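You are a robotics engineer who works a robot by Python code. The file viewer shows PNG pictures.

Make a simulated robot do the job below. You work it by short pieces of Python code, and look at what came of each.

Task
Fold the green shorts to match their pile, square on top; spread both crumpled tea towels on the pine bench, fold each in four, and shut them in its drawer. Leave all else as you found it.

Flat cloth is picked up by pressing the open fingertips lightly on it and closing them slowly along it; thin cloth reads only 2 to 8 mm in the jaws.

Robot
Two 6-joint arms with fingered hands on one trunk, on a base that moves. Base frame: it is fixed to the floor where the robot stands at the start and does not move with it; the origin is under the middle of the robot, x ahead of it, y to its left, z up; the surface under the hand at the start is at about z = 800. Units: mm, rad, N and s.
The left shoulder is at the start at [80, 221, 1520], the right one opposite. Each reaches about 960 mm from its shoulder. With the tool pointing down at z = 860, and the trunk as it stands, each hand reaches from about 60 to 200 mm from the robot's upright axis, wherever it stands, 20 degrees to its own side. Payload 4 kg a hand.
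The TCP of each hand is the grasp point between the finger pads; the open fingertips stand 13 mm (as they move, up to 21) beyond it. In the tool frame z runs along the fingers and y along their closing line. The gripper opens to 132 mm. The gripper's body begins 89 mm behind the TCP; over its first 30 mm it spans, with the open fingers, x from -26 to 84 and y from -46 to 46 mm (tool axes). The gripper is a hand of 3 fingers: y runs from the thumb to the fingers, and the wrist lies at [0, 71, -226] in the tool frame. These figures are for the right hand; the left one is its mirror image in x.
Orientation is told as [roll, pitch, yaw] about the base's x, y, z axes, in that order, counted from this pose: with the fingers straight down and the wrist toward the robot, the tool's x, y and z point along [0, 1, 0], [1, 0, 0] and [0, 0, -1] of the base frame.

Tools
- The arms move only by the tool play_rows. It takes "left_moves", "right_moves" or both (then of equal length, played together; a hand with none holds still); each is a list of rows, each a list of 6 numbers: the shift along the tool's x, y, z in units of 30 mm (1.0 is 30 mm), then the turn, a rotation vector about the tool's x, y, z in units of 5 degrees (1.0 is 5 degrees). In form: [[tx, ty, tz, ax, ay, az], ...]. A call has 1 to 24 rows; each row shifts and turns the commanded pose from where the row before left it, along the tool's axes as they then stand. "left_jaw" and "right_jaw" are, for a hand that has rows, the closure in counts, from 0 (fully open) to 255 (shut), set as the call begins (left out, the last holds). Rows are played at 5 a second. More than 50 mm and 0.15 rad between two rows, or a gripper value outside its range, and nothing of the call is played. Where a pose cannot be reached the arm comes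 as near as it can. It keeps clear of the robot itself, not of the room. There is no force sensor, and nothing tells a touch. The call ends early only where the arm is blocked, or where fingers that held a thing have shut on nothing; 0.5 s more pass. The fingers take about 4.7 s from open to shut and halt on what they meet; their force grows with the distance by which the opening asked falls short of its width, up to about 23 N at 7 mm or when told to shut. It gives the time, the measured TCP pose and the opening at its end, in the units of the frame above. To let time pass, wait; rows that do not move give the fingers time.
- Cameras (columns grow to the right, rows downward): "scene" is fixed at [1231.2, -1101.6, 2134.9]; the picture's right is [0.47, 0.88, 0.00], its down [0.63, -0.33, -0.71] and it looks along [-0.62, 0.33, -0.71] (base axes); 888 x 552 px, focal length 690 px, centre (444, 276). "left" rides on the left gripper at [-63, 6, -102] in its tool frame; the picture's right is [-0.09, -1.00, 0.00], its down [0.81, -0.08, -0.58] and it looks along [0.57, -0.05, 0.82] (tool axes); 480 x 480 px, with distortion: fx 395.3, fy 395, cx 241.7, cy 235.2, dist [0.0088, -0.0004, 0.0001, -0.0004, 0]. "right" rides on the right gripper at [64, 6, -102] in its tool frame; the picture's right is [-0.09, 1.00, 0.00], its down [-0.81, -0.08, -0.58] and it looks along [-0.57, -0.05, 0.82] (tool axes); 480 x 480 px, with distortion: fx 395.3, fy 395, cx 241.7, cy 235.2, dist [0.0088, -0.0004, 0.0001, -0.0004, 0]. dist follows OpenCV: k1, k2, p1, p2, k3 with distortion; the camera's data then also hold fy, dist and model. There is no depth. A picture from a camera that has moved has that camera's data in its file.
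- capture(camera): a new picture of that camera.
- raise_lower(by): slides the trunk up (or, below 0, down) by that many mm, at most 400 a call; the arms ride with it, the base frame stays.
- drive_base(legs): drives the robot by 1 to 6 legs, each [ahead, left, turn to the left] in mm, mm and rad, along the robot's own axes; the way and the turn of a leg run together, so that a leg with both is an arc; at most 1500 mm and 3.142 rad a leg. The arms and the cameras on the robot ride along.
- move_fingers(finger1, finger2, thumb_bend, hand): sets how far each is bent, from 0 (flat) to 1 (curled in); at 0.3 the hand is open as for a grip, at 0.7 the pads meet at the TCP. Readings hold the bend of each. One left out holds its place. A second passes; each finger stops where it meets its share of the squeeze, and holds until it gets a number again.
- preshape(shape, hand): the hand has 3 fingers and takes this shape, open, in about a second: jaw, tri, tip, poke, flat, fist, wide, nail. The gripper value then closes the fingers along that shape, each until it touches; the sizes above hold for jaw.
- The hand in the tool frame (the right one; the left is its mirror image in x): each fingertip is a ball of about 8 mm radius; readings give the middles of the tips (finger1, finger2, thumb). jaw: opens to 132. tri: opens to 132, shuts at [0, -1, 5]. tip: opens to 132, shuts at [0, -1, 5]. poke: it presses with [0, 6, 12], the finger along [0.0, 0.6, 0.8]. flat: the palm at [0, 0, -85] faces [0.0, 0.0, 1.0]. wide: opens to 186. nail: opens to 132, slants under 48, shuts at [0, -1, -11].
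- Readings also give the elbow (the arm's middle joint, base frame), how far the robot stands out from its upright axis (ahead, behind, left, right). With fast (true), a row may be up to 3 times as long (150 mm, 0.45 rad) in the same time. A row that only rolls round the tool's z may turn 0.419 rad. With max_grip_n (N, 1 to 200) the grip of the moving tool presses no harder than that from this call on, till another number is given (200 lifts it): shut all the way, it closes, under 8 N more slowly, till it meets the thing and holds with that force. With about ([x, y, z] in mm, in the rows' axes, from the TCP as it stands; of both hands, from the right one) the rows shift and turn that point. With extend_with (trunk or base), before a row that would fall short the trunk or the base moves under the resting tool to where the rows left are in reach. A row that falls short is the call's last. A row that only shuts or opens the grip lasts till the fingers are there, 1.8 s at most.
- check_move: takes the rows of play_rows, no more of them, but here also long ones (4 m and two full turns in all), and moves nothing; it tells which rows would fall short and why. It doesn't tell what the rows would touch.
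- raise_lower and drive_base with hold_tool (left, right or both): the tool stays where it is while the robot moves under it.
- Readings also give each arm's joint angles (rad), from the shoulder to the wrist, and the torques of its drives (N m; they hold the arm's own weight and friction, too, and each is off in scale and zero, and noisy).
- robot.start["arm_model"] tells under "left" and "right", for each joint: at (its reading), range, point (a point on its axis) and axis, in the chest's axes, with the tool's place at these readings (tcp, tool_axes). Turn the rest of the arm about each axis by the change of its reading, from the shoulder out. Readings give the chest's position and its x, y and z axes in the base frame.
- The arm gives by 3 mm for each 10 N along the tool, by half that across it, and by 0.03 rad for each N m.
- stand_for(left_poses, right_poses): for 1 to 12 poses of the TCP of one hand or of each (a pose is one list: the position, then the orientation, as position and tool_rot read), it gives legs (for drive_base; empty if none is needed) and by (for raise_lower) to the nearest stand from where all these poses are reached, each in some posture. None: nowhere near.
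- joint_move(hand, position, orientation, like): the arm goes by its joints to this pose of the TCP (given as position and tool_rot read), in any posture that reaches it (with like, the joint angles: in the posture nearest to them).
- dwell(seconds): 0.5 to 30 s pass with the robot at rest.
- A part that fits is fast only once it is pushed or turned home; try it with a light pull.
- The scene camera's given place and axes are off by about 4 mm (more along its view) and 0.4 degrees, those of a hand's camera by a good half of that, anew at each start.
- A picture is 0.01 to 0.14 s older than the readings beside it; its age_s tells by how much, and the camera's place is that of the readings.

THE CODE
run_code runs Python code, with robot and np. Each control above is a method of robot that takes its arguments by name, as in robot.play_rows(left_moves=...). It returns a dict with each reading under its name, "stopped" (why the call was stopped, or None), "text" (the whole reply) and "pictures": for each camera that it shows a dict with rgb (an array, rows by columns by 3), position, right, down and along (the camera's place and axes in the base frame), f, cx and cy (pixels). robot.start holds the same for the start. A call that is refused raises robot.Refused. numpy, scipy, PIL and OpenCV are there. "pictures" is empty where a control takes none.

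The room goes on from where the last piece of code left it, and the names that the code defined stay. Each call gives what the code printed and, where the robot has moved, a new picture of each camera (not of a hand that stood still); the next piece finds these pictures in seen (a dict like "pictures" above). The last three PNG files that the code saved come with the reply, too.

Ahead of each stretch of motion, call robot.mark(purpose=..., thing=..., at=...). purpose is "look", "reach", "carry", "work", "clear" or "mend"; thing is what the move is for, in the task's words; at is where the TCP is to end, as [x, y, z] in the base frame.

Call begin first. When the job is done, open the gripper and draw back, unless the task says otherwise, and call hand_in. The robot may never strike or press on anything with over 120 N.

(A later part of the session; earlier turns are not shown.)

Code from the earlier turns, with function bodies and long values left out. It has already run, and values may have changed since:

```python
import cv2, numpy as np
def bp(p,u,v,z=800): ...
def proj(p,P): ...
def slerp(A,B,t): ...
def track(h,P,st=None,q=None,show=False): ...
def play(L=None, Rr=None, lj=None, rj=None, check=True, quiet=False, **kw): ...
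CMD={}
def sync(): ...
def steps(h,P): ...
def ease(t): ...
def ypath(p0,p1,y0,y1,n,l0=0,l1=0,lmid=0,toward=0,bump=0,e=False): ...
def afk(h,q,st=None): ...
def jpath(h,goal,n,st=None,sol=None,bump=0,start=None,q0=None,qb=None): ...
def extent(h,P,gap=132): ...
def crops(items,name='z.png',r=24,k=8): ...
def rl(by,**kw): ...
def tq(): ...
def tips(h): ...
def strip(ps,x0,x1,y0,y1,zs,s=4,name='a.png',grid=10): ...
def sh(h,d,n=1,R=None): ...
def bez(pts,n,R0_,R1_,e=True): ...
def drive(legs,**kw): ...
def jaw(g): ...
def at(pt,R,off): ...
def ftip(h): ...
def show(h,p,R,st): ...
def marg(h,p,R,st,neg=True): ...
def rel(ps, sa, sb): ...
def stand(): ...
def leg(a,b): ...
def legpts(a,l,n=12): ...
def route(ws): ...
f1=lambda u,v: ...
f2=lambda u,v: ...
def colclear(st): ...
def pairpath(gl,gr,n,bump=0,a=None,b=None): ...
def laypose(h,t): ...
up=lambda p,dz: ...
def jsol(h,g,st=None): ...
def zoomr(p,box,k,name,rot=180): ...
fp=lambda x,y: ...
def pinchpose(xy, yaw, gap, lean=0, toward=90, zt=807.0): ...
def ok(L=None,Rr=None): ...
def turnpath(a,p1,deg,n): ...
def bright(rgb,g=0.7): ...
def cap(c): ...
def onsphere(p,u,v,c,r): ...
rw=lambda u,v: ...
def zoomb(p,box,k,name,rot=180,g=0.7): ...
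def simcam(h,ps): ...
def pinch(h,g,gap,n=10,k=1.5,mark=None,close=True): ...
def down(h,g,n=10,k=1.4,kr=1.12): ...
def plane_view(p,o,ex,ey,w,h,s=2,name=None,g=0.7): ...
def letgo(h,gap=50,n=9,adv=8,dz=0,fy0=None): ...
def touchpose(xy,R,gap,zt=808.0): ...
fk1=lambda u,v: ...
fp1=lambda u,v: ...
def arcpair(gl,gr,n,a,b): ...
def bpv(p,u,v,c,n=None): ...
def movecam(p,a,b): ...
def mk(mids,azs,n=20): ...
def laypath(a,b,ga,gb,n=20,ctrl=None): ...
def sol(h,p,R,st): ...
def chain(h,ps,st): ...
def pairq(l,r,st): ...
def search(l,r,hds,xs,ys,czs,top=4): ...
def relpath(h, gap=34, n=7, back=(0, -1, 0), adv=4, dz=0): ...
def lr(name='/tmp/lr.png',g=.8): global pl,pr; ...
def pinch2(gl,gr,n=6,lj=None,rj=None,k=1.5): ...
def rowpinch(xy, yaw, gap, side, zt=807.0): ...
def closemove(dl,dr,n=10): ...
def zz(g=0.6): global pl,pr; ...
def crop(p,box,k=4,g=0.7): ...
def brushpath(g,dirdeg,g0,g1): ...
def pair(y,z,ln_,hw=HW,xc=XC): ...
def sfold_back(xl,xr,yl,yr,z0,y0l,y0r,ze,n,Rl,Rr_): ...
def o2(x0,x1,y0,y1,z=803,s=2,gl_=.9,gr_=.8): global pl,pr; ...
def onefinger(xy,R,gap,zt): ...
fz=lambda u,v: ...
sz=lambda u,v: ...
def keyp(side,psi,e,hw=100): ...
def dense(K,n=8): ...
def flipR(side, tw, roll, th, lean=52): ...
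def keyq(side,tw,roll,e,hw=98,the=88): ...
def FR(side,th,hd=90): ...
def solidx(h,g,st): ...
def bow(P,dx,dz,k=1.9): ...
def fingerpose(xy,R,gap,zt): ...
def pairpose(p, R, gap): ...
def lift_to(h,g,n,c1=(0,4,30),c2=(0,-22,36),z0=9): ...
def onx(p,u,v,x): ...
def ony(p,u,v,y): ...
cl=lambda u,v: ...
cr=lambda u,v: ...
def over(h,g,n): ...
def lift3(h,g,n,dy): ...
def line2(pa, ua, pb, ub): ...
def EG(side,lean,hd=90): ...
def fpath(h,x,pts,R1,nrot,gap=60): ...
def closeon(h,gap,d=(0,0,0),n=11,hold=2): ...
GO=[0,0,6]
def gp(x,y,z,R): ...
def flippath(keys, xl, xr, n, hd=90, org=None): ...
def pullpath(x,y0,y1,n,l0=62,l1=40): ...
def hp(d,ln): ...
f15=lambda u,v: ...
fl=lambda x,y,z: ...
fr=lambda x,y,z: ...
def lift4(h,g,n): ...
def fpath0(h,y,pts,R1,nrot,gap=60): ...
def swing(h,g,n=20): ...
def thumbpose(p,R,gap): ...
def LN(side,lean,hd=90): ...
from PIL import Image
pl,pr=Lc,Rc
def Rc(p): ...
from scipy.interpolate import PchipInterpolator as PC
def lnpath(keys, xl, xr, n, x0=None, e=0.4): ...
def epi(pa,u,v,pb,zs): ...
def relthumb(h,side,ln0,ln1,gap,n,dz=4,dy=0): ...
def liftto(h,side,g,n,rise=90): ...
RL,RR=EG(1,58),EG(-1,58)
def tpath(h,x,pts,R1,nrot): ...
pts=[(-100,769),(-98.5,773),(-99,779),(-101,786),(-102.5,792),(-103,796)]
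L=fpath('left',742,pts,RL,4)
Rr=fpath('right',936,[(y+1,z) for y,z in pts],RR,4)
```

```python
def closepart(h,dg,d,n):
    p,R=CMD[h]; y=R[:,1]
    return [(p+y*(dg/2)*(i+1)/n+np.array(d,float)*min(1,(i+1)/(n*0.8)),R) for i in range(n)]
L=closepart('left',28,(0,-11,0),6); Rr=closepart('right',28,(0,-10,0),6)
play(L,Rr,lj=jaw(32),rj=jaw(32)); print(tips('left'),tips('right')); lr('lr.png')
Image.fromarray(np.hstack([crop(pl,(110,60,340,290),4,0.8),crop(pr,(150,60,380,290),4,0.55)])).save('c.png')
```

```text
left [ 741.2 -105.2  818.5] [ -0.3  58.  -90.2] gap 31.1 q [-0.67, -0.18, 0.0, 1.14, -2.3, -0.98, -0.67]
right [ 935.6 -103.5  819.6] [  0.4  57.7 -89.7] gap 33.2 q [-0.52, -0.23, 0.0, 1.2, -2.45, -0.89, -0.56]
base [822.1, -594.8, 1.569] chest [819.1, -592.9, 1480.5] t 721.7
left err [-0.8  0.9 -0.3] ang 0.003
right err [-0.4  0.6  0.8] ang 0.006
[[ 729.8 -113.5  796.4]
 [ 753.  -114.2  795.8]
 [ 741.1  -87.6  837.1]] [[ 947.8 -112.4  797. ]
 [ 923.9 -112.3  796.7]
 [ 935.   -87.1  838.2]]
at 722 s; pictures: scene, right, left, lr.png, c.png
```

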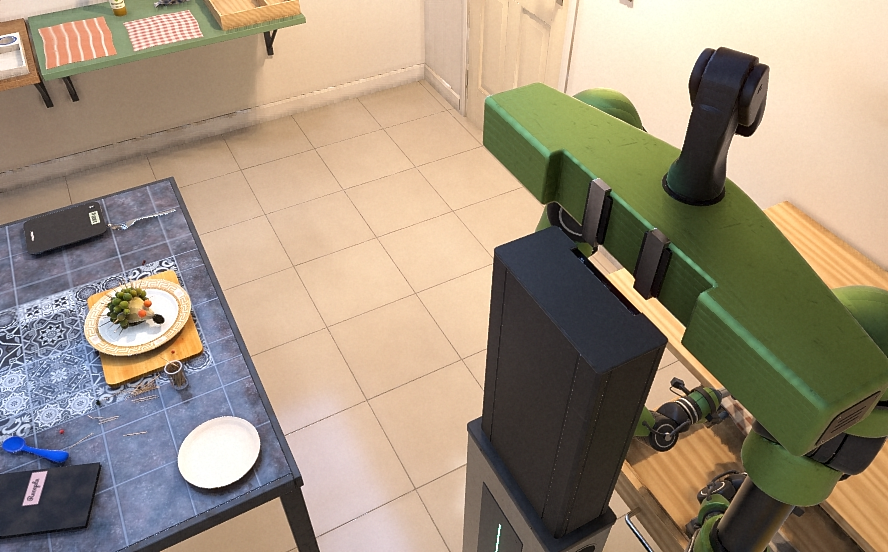

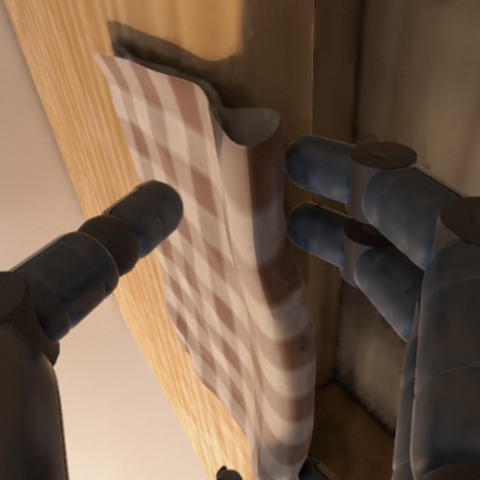

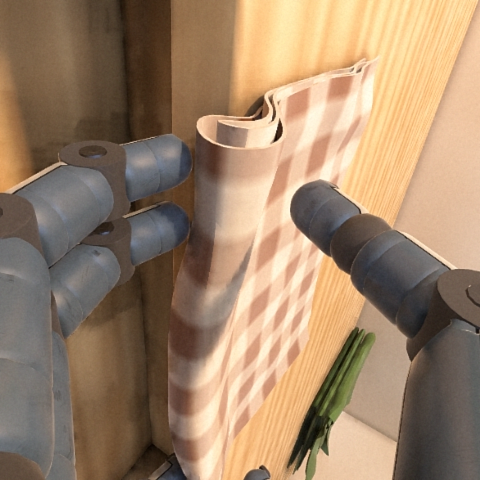

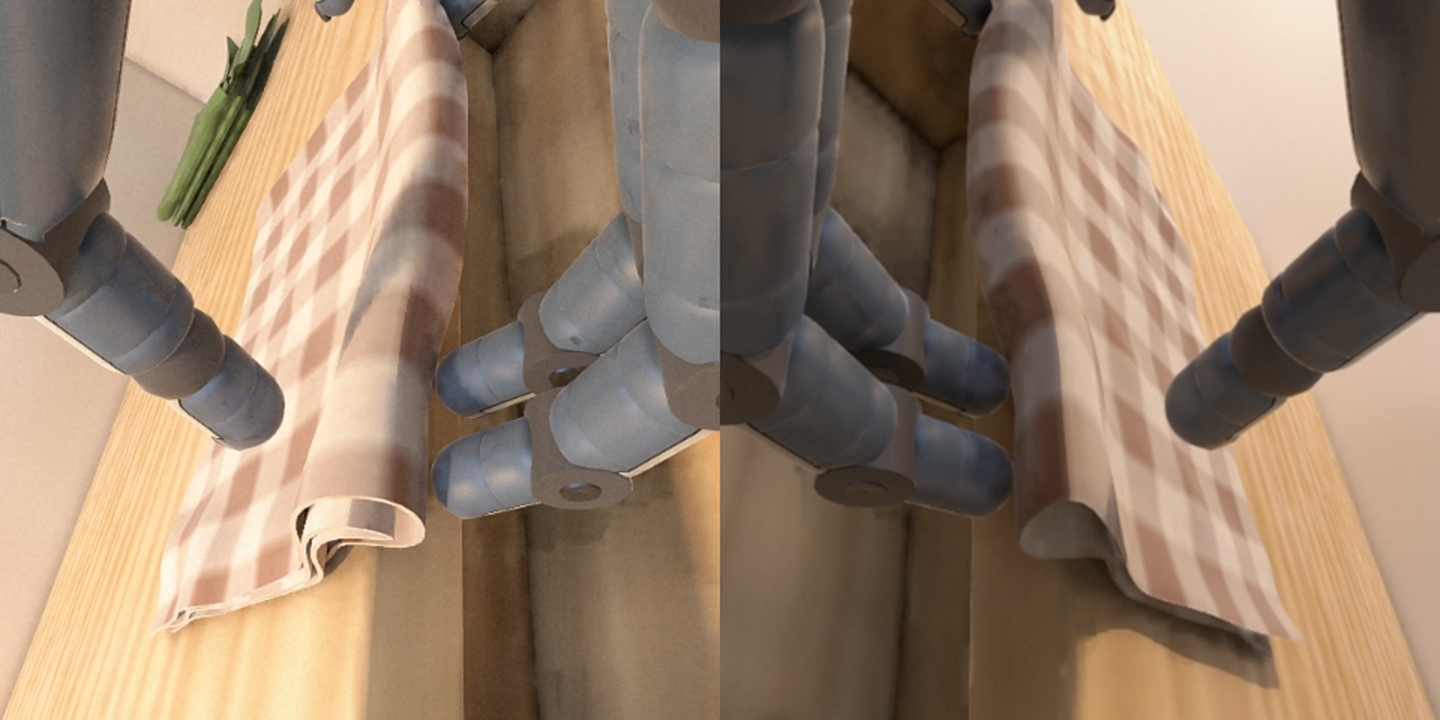

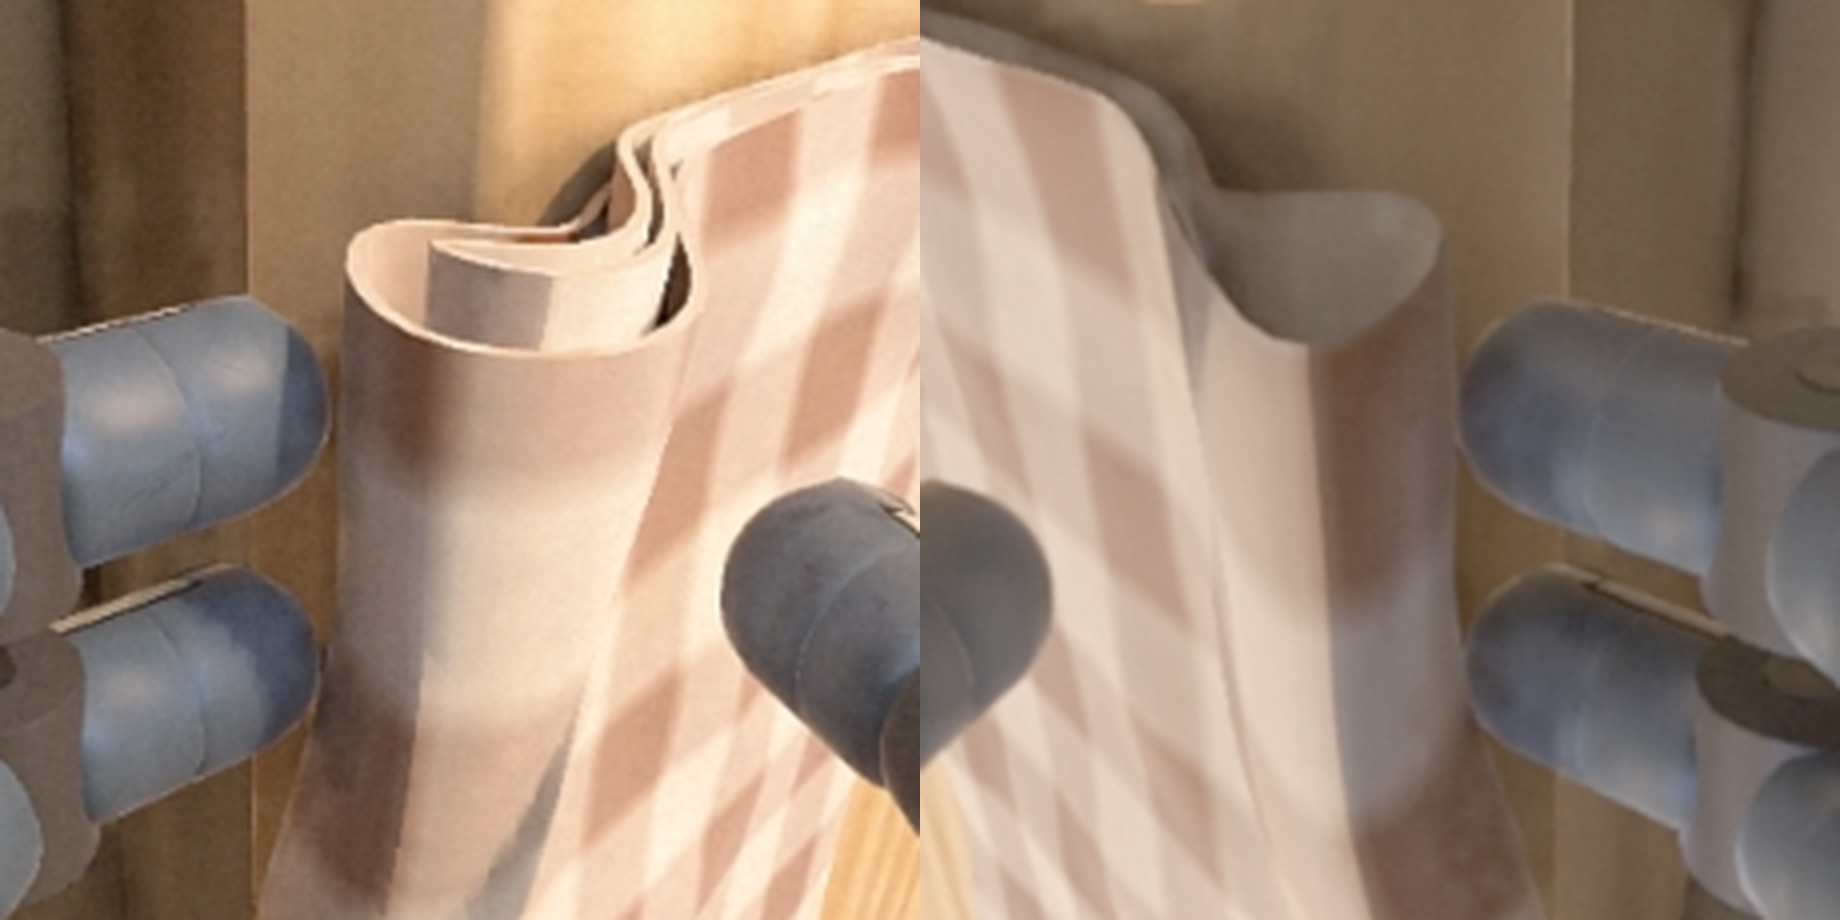

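```python
def prof(p,pts,x): return [onx(p,u,v,x)[1:].round().tolist() for u,v in pts]
f=lambda a,b:(110+a/4,60+b/4)
outer=[f(*q) for q in((700,100),(630,135),(620,170),(590,220),(500,230),(400,222),(360,240),(348,275),(400,330),(500,352),(620,348),(690,305),(680,220),(660,150),(740,110))]
inner=[f(*q) for q in((432,243),(550,275),(640,240))]
for x in (711,714,717): print(x,prof(pl,outer,x),'inner',prof(pl,inner,x))
g=lambda a,b:(150+(a-920)/4,60+b/4)
ro=[g(*q) for q in((1100,70),(1180,125),(1215,190),(1300,197),(1400,195),(1445,230),(1400,295),(1300,342),(1230,290),(1170,200),(1130,115))]
for x in (962,965,968): print(x,prof(pr,ro,x))
# silhouette of the nose along the fold (tangent rays)
for u,v in((196,160),(194,220),(183,260),(170,320),(168,400)): print('L',[onx(pl,u,v,x)[1:].round().tolist() for x in(730,)],ony(pl,u,v,-110).round())
for u,v in((283,160),(284,220),(305,290),(315,360)): print('R',ony(pr,u,v,-110).round())
```

```text
711 [[-69.0, 810.0], [-84.0, 811.0], [-92.0, 815.0], [-104.0, 819.0], [-110.0, 816.0], [-113.0, 811.0], [-118.0, 811.0], [-123.0, 814.0], [-128.0, 821.0], [-127.0, 827.0], [-121.0, 831.0], [-113.0, 831.0], [-99.0, 824.0], [-85.0, 815.0], [-69.0, 814.0]] inner [[-115.0, 815.0], [-115.0, 823.0], [-105.0, 824.0]]
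714 [[-58.0, 805.0], [-74.0, 806.0], [-83.0, 810.0], [-95.0, 815.0], [-102.0, 812.0], [-106.0, 806.0], [-111.0, 806.0], [-117.0, 810.0], [-122.0, 817.0], [-120.0, 823.0], [-115.0, 828.0], [-105.0, 828.0], [-90.0, 820.0], [-75.0, 810.0], [-58.0, 809.0]] inner [[-108.0, 810.0], [-107.0, 819.0], [-96.0, 820.0]]
717 [[-47.0, 800.0], [-63.0, 801.0], [-74.0, 806.0], [-87.0, 810.0], [-94.0, 807.0], [-99.0, 801.0], [-104.0, 801.0], [-110.0, 805.0], [-116.0, 813.0], [-114.0, 820.0], [-108.0, 825.0], [-98.0, 825.0], [-82.0, 815.0], [-65.0, 805.0], [-47.0, 804.0]] inner [[-101.0, 805.0], [-100.0, 815.0], [-88.0, 816.0]]
962 [[-44.0, 800.0], [-68.0, 805.0], [-86.0, 812.0], [-92.0, 808.0], [-98.0, 803.0], [-106.0, 805.0], [-114.0, 814.0], [-116.0, 823.0], [-105.0, 822.0], [-85.0, 815.0], [-61.0, 806.0]]
965 [[-56.0, 806.0], [-78.0, 810.0], [-95.0, 816.0], [-101.0, 813.0], [-106.0, 808.0], [-113.0, 810.0], [-120.0, 819.0], [-122.0, 827.0], [-112.0, 825.0], [-94.0, 820.0], [-72.0, 811.0]]
968 [[-69.0, 812.0], [-88.0, 815.0], [-104.0, 821.0], [-109.0, 818.0], [-113.0, 814.0], [-120.0, 816.0], [-127.0, 823.0], [-128.0, 830.0], [-119.0, 829.0], [-103.0, 824.0], [-83.0, 816.0]]
L [[-104.0, 800.0]] [ 726. -110.  804.]
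L [[-131.0, 820.0]] [ 747. -110.  804.]
L [[-145.0, 828.0]] [ 766. -110.  800.]
L [[-159.0, 836.0]] [ 800. -110.  794.]
L [[-170.0, 846.0]] [ 858. -110.  791.]
R [ 952. -110.  808.]
R [ 932. -110.  808.]
R [ 898. -110.  800.]
R [ 853. -110.  794.]
at 722 s; pictures: none, as the robot has not moved
```

```python
L=closeon('left',29,(0,1.5,0),n=6,hold=2); Rr=closeon('right',30,(0,1.5,0),n=6,hold=2)
play(L,Rr,lj=255,rj=255); print(tips('left'),tips('right')); lr('lr.png')
Image.fromarray(np.hstack([crop(pl,(150,60,380,290),4,0.8),crop(pr,(120,60,350,290),4,0.55)])).save('c.png')
```

```text
left [ 741.6 -111.7  806.8] [ -0.3  58.  -90.2] gap 0.0 q [-0.69, -0.16, 0.0, 1.08, -2.31, -1.02, -0.64]
right [ 935.8 -110.6  807. ] [  0.3  57.7 -89.7] gap 0.0 q [-0.54, -0.22, 0.0, 1.14, -2.46, -0.94, -0.53]
base [822.1, -594.8, 1.569] chest [819.1, -593.0, 1480.5] t 724.0
left err [-0.4  0.6  0.3] ang 0.003
right err [-0.2 -0.   0.9] ang 0.006
[[ 729.7 -112.7  797.5]
 [ 753.8 -110.2  797.5]
 [ 741.4 -101.6  813.5]] [[ 947.1 -108.   799.3]
 [ 923.8 -108.4  800.1]
 [ 934.5  -99.5  814.6]]
at 724 s; pictures: scene, right, left, lr.png, c.png
```

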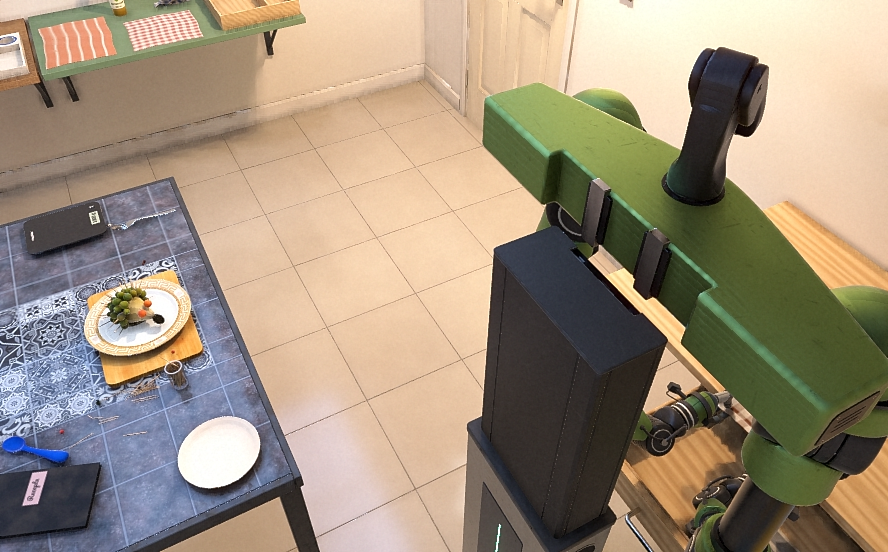

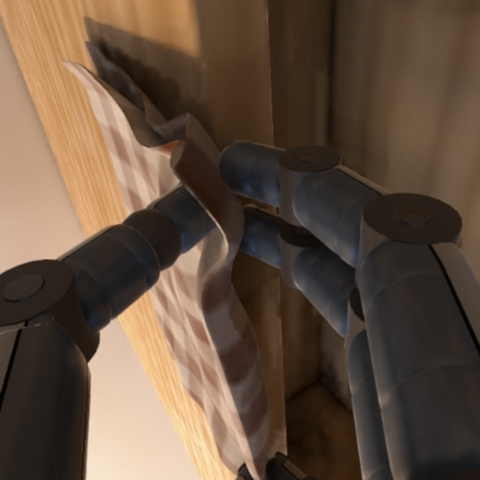

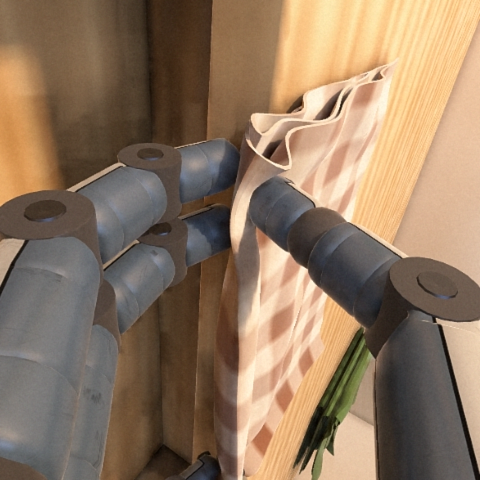

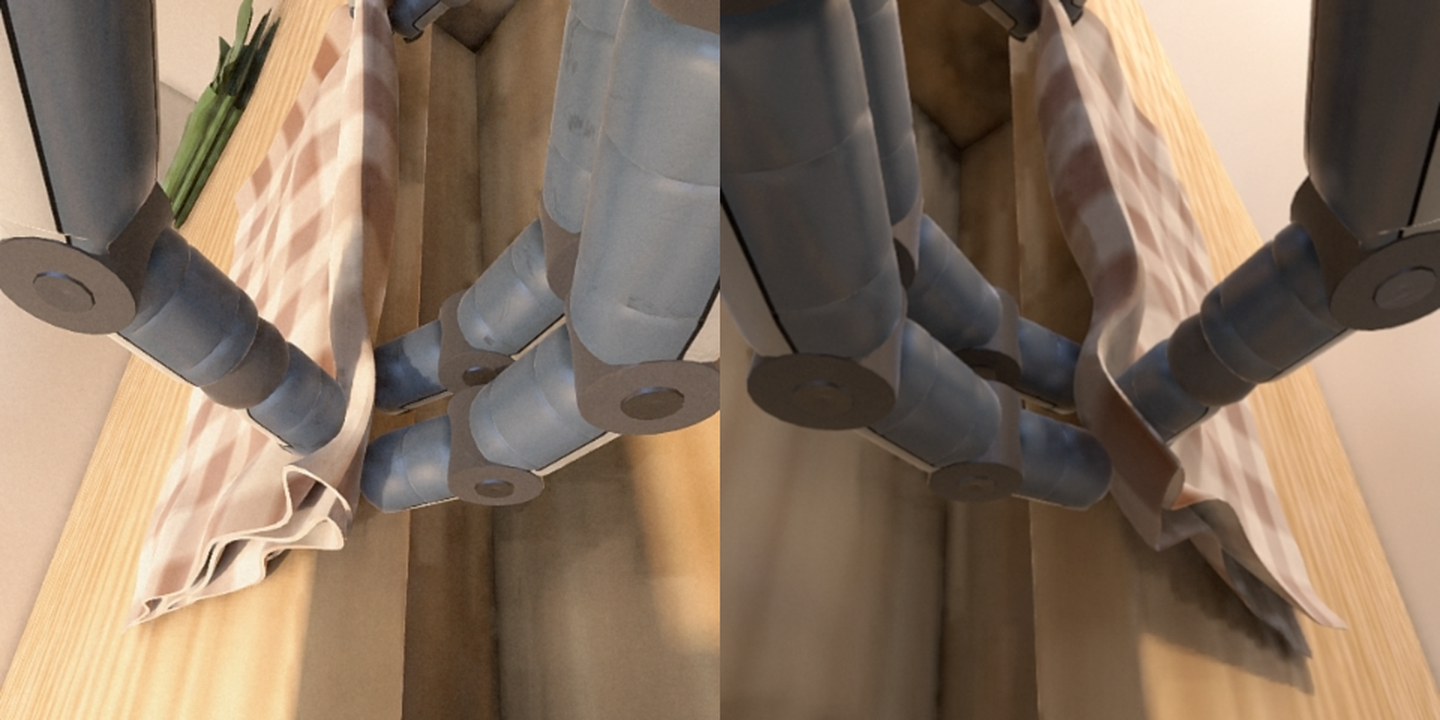

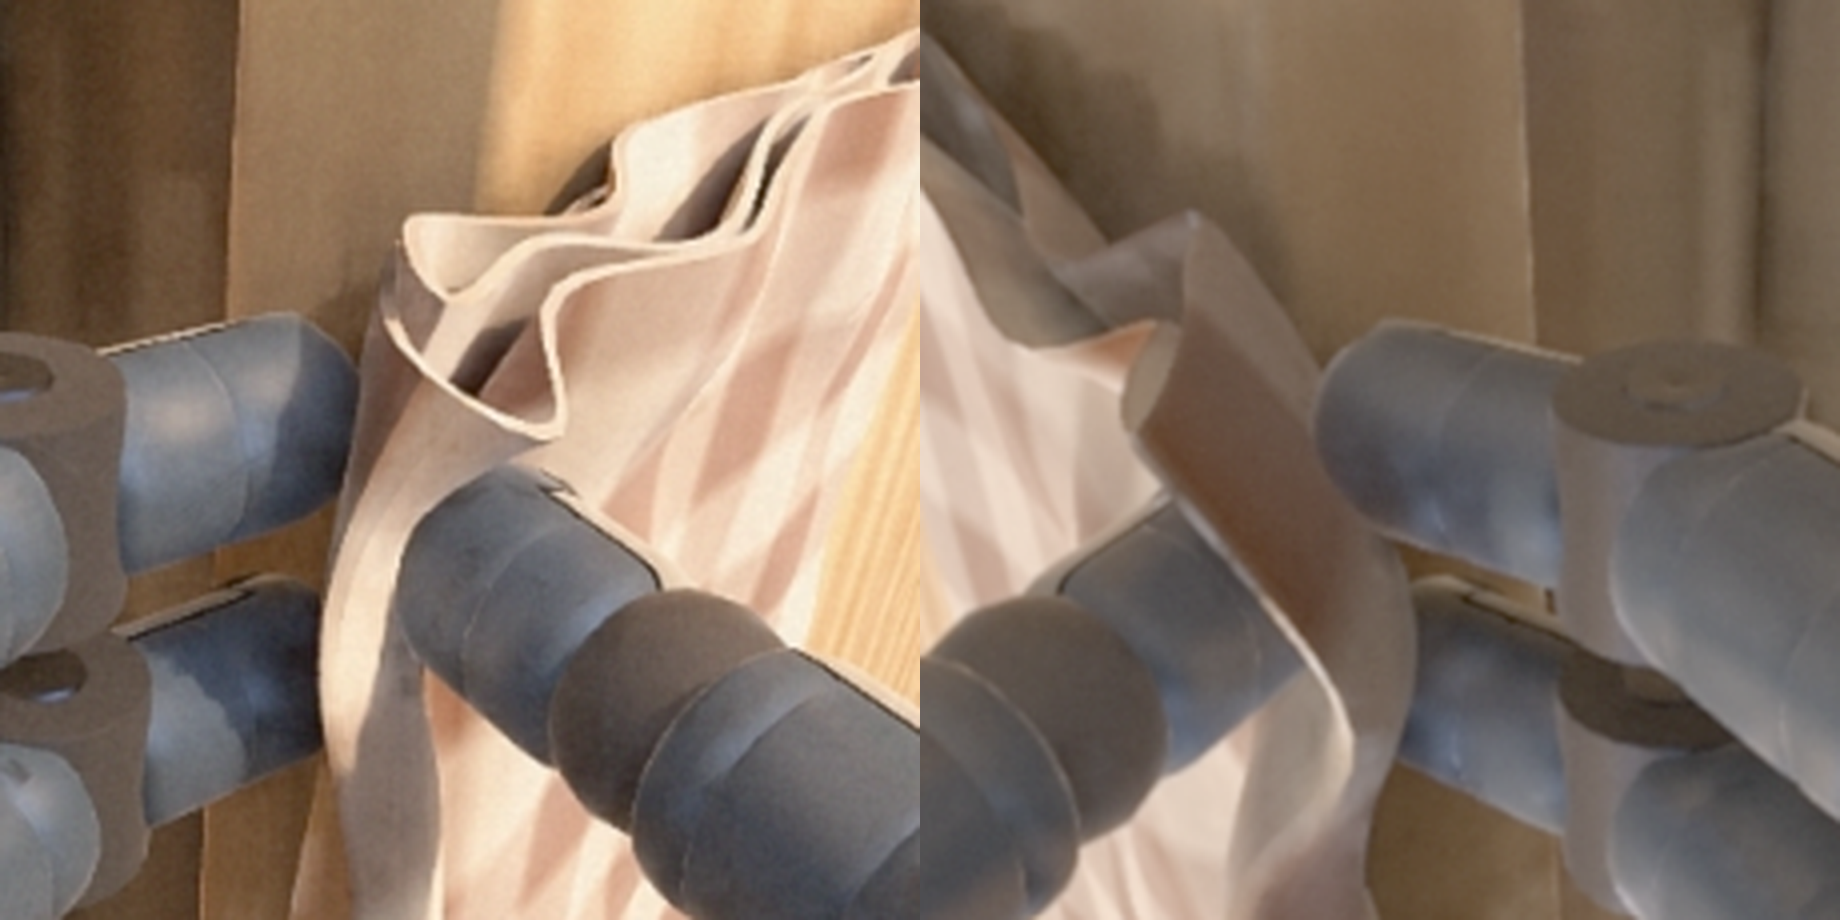

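```python
gL=CMD['left'][0]+CMD['left'][1]@GO; gR=CMD['right'][0]+CMD['right'][1]@GO; print(gL,gR)
def carry2(keys,n,R1L,R1R,e=0.4):
    # keys: (dx,y,z) of the grip points from now on
    gL=CMD['left'][0]+CMD['left'][1]@GO; gR=CMD['right'][0]+CMD['right'][1]@GO
    K_=np.array([(0,(gL[1]+gR[1])/2,(gL[2]+gR[2])/2)]+keys,float); s=np.r_[0,np.cumsum(np.linalg.norm(np.diff(K_,axis=0),axis=1))]; f=PC(s/s[-1],K_)
    L=[];Rr=[]
    for i in range(1,n+1):
        t=i/n; u=(1-e)*t+e*ease(t); dx,y,z=f(u)
        L.append(gp(gL[0]+dx,y,z,slerp(CMD['left'][1],R1L,u))); Rr.append(gp(gR[0]+dx,y,z,slerp(CMD['right'][1],R1R,u)))
    return L,Rr
L,Rr=carry2([(-2,-120,825),(-8,-128,865),(-18,-130,920)],10,LN(1,24),LN(-1,24))
print(steps('left',L),track('left',L),track('right',Rr))
if ok(L,Rr):
    robot.mark(purpose='carry',thing='folded checked tea towel into the drawer',at=[688,-294,716])
    play(L,Rr); lr('lr.png')
    Image.fromarray(np.hstack([crop(pl,(170,0,450,280),3,0.8),crop(pr,(30,0,310,280),3,0.55)])).save('c.png')
```

```text
[ 742.  -107.2  803.3] [ 936.  -105.5  802.9]
(np.float64(14.103944467428116), np.float64(0.06862057384450289)) (np.float64(0.5716216248036166), np.float64(0.25134384594383974), array([-0.4, -0.3,  2. , -0.6, -0.7, -2.3])) (np.float64(0.4729075059248573), np.float64(0.28978645882945764), array([-0.4, -0.4,  2. , -0.6, -0.7, -2.3]))
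left [ 723.8 -131.9  925.7] [  8.4  23.1 -84.8] gap 0.0 q [-0.44, -0.35, 0.0, 2.0, -0.61, -0.66, -2.3]
right [ 917.5 -132.5  927. ] [ -8.5  23.3 -95.2] gap 0.0 q [-0.43, -0.36, 0.0, 2.0, -0.6, -0.65, -2.31]
base [822.1, -594.8, 1.569] chest [819.0, -593.1, 1480.5] t 727.0
left err [0.5 0.5 0.2] ang 0.004
right err [-1.2 -0.1  1.5] ang 0.006
at 727 s; pictures: scene, right, left, lr.png, c.png
```

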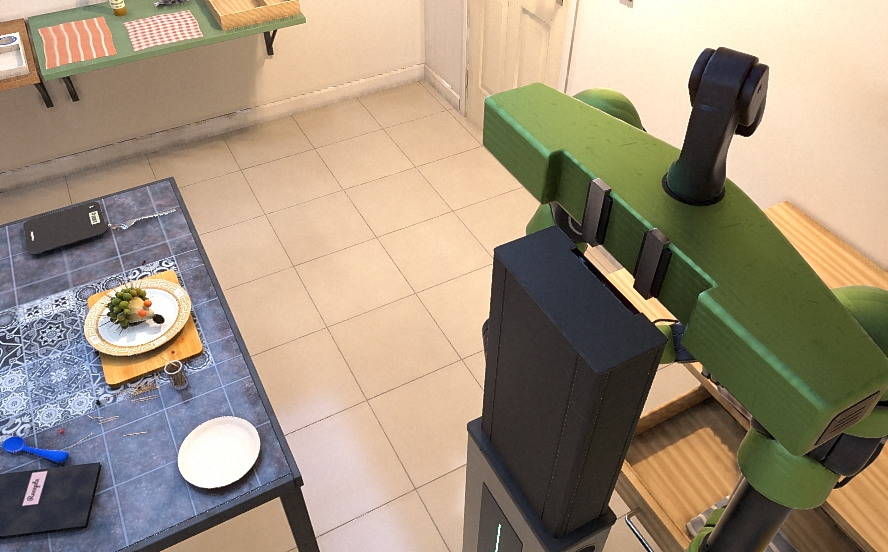

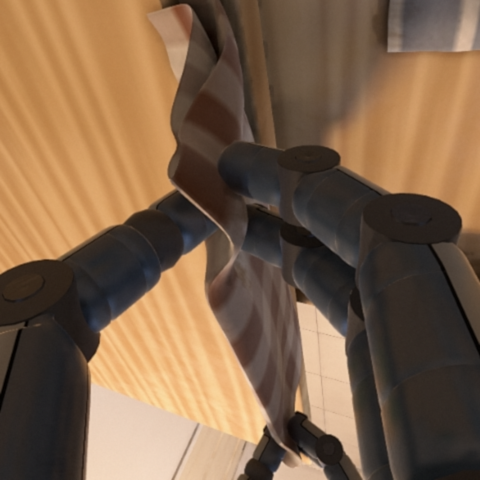

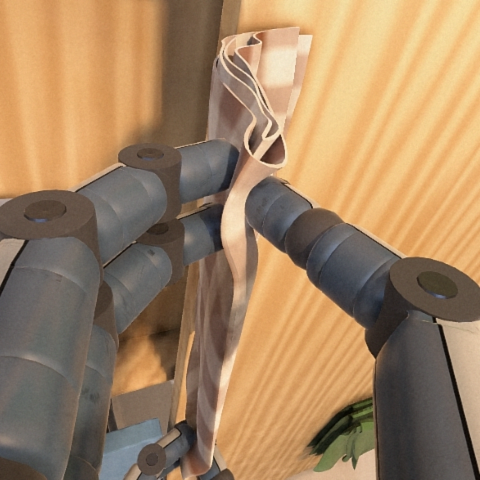

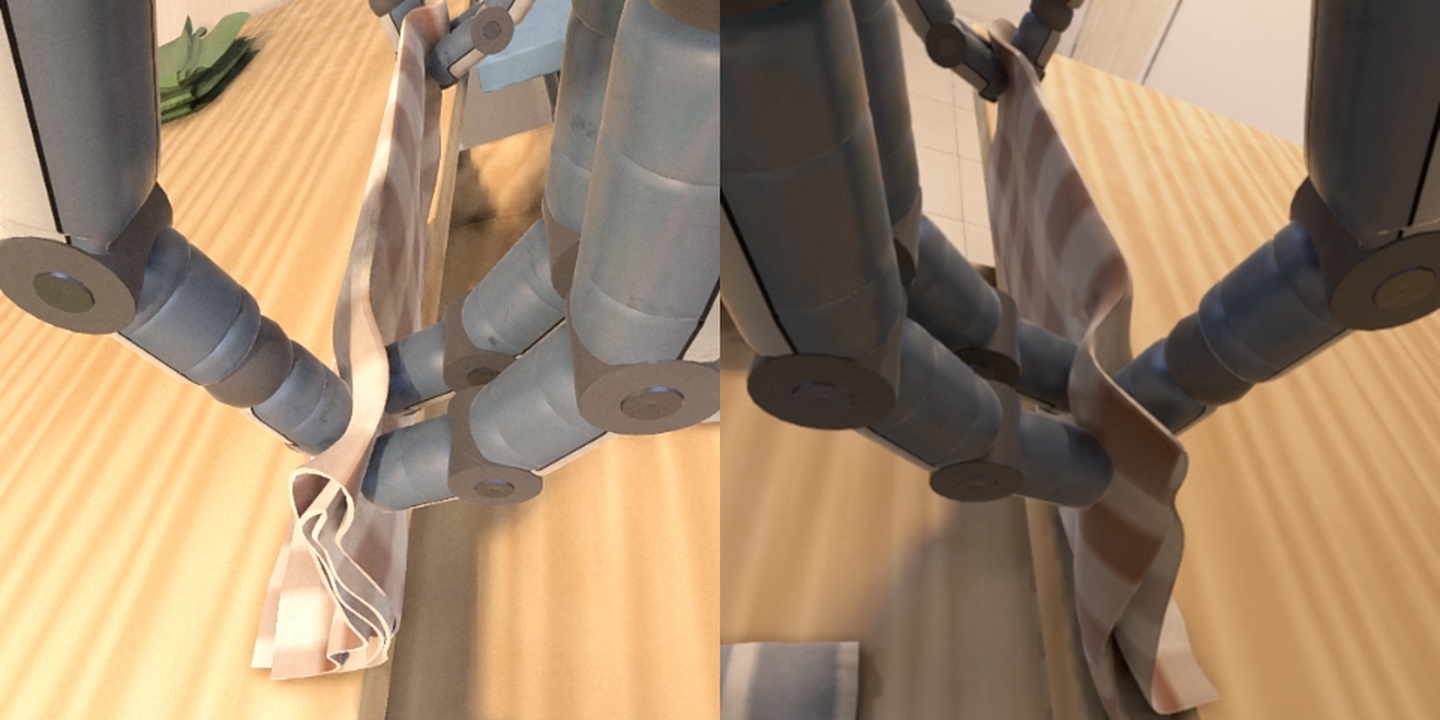

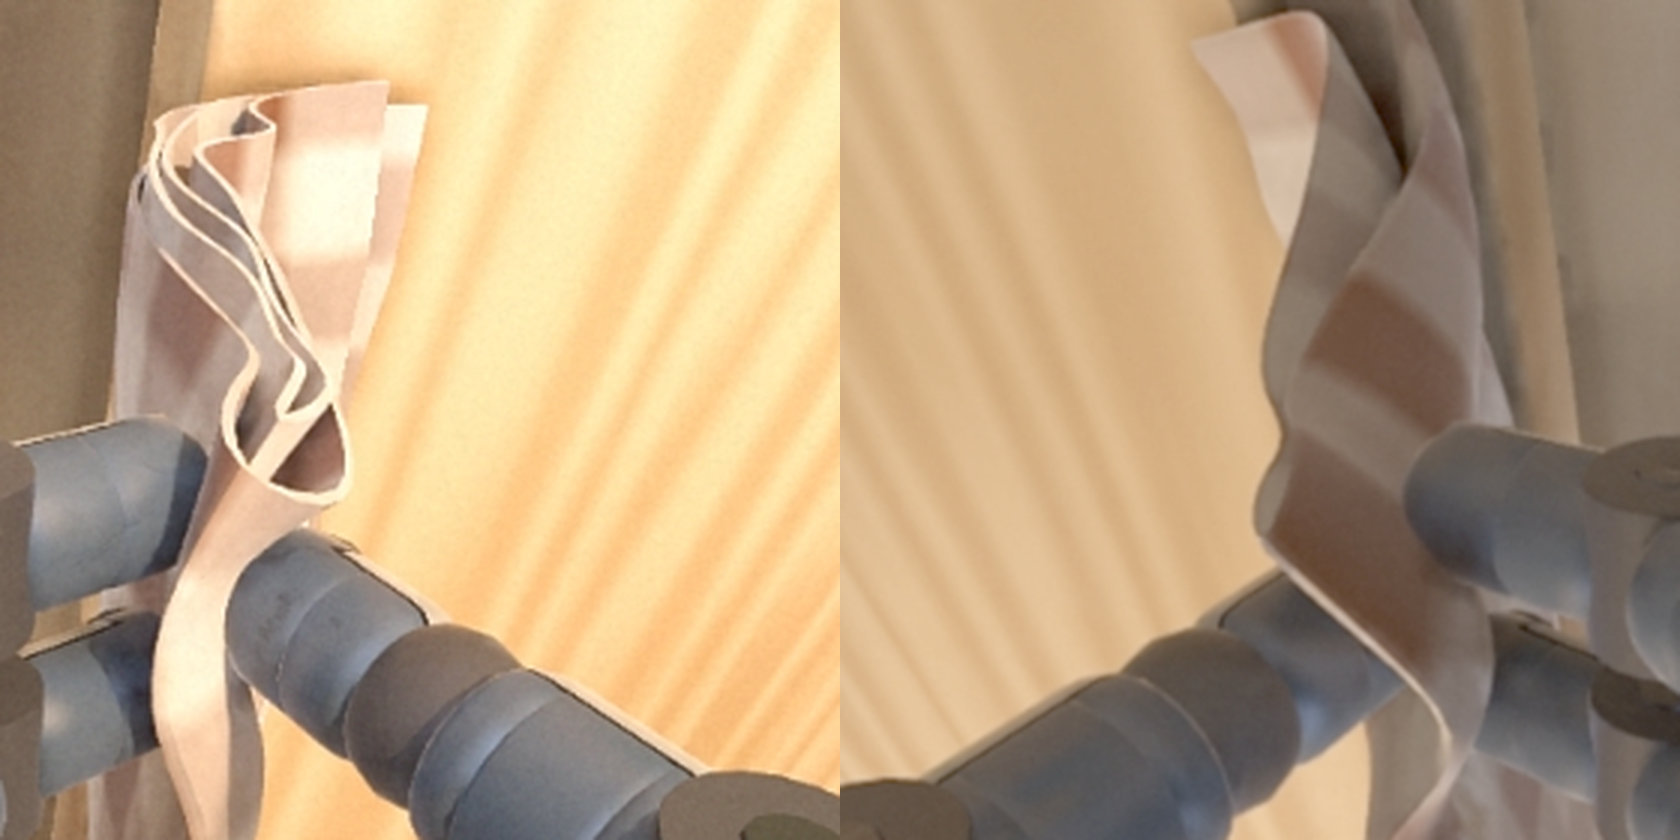

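```python
L,Rr=carry2([(-6,-136,950),(-14,-145,968),(-24,-153,958),(-31,-149,925),(-34,-131,888)],12,LN(1,6),LN(-1,6),e=0.3)
print([ (l[0]+l[1]@GO).round().tolist() for l in L])
print(steps('left',L),track('left',L),track('right',Rr))
if ok(L,Rr):
    play(L,Rr); lr('lr.png')
    Image.fromarray(np.hstack([crop(pl,(130,0,410,280),3,0.8),crop(pr,(100,0,380,280),3,0.55)])).save('c.png')
```

```text
[[723.0, -131.0, 931.0], [720.0, -134.0, 942.0], [717.0, -137.0, 953.0], [713.0, -142.0, 965.0], [706.0, -149.0, 966.0], [699.0, -153.0, 956.0], [696.0, -152.0, 943.0], [694.0, -150.0, 930.0], [692.0, -147.0, 918.0], [691.0, -143.0, 907.0], [690.0, -137.0, 897.0], [690.0, -131.0, 888.0]]
(np.float64(14.418579550372893), np.float64(0.02835122804320176)) (np.float64(0.2831525410193185), np.float64(0.062340042917201854), array([-0.2, -0.2,  1.9, -0.2, -0.9, -2.7])) (np.float64(0.41792242254297873), np.float64(0.07550998851099655), array([-0.4, -0.2,  1.9, -0.3, -1. , -2.5]))
left [ 689.4 -130.9  894.7] [  7.1   5.3 -85.3] gap 0.0 q [-0.24, -0.22, 0.0, 1.92, -0.17, -0.91, -2.73]
right [ 882.8 -131.3  895.8] [ -6.9   5.3 -95.2] gap 0.0 q [-0.45, -0.16, 0.0, 1.87, -0.35, -0.98, -2.48]
base [822.1, -594.8, 1.569] chest [818.8, -592.4, 1480.5] t 730.1
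left err [0.1 0.7 0.8] ang 0.009
right err [-1.9  0.3  1.9] ang 0.004
at 730 s; pictures: scene, right, left, lr.png, c.png
```

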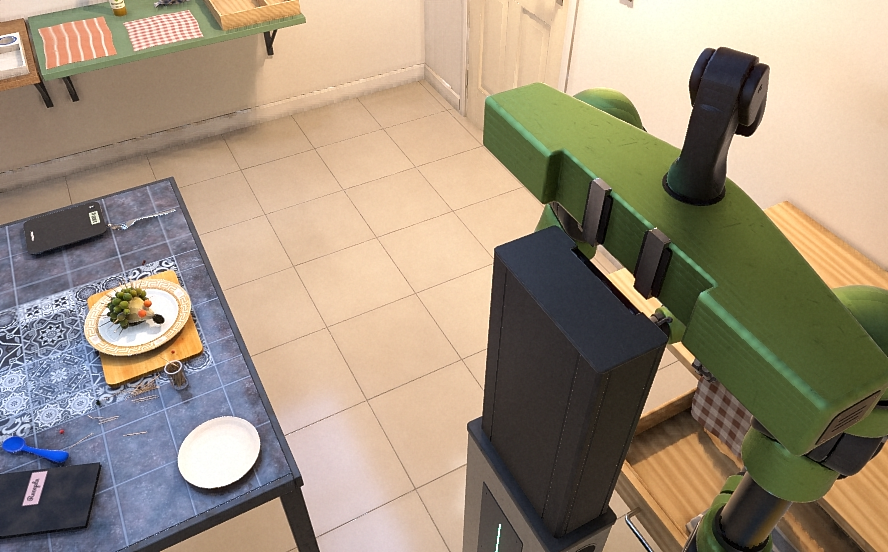

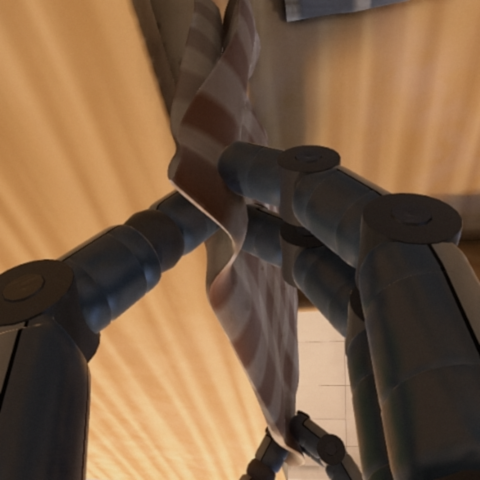

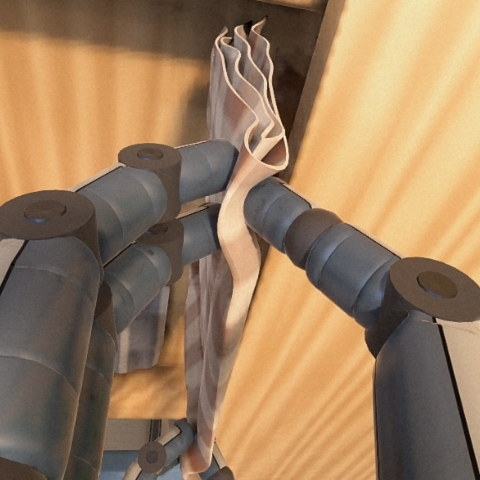

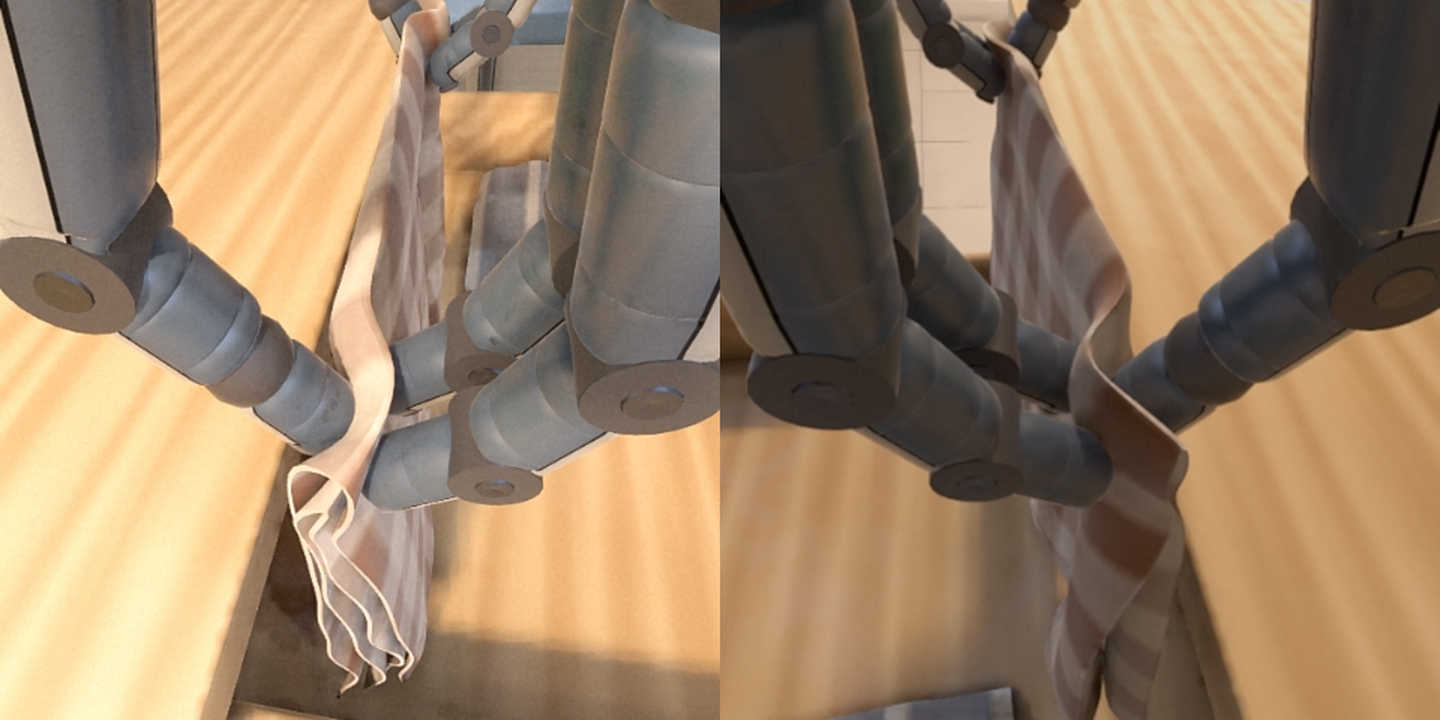

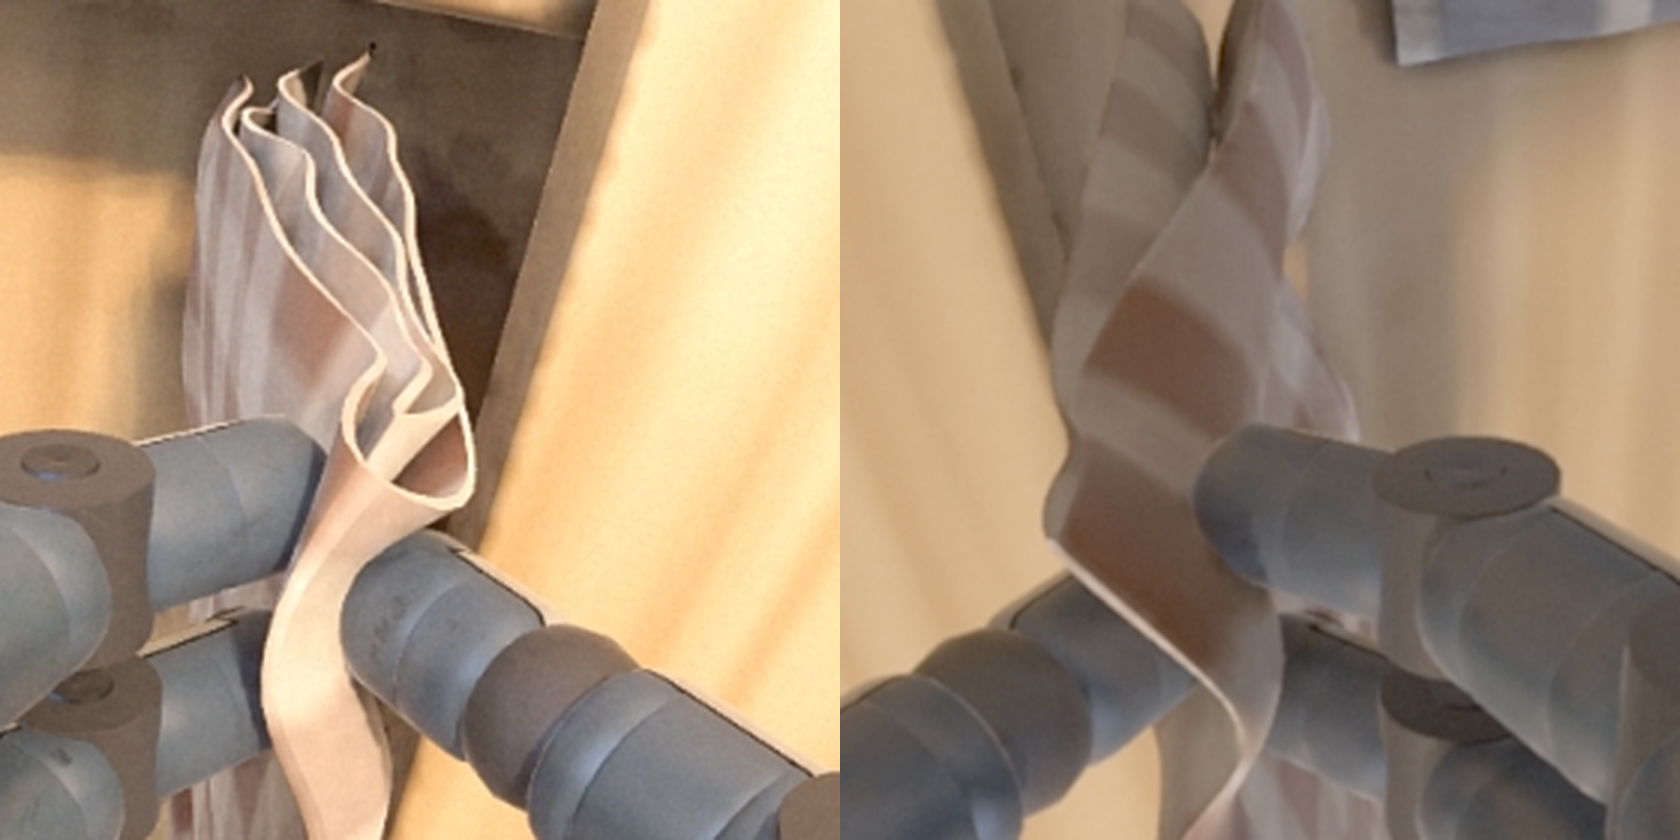

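```python
print('wall',bp(pl,258,0,762),bp(pl,323,12,762))
for z in (715,725): print(z,[bp(pl,u,v,z)[:2].round().tolist() for u,v in((254,15),(236,21),(213,26))],[bp(pr,u,v,z+10)[:2].round().tolist() for u,v in((200,0),(215,0),(240,0),(250,0))])
print('striped',bp(pr,286,21,700),bp(pr,410,0,700))
print('bottom bulge',bp(pl,195,60,730),bp(pl,192,120,730))
```

```text
wall [ 657.9 -117.6  762. ] [657.8 -83.1 762. ]
715 [[675.0, -111.0], [680.0, -122.0], [685.0, -136.0]] [[910.0, -97.0], [908.0, -106.0], [906.0, -121.0], [905.0, -126.0]]
725 [[673.0, -113.0], [678.0, -123.0], [683.0, -136.0]] [[912.0, -99.0], [910.0, -108.0], [908.0, -122.0], [907.0, -127.0]]
striped [ 884.3 -145.3  700. ] [ 883.6 -222.1  700. ]
bottom bulge [ 702.4 -145.1  730. ] [ 742.6 -143.3  730. ]
at 730 s; pictures: none, as the robot has not moved
```

```python
L,Rr=lnpath([(-131,888,6),(-125,878,5),(-127,868,5),(-139,860,5),(-158,852,5),(-180,837,5),(-202,816,6)],688,882,9,x0=(690,884),e=0.1)
print([ (l[0]+l[1]@GO).round().tolist() for l in L])
print(steps('left',L),track('left',L)[:2],track('right',Rr)[:2])
if ok(L,Rr):
    r=play(L,Rr); lr('lr.png',.7)
    Image.fromarray(np.hstack([crop(pl,(170,0,400,230),4),crop(pr,(100,0,330,230),4,0.55)])).save('c.png')
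```

```text
[[690.0, -125.0, 878.0], [690.0, -128.0, 866.0], [689.0, -140.0, 860.0], [689.0, -152.0, 855.0], [689.0, -164.0, 849.0], [689.0, -175.0, 841.0], [688.0, -185.0, 833.0], [688.0, -194.0, 825.0], [688.0, -202.0, 816.0]]
(np.float64(13.50325113173511), np.float64(0.017453292519943184)) (np.float64(0.2759837314390743), np.float64(0.03913974726993252)) (np.float64(0.5010839961151632), np.float64(0.05273131022727817))
left [ 687.7 -201.9  822.4] [  6.7   5.1 -85.2] gap 0.0 q [-0.31, -0.38, 0.0, 1.83, -0.3, -0.7, -2.55]
right [ 881.2 -202.1  823.6] [ -6.8   5.  -94.8] gap 0.0 q [-0.57, -0.3, 0.0, 1.78, -0.51, -0.82, -2.23]
base [822.1, -594.8, 1.569] chest [818.9, -593.1, 1480.5] t 734.3
left err [0.4 0.7 0.5] ang 0.004
right err [-1.5  0.5  1.7] ang 0.005
at 734 s; pictures: scene, right, left, lr.png, c.png
```

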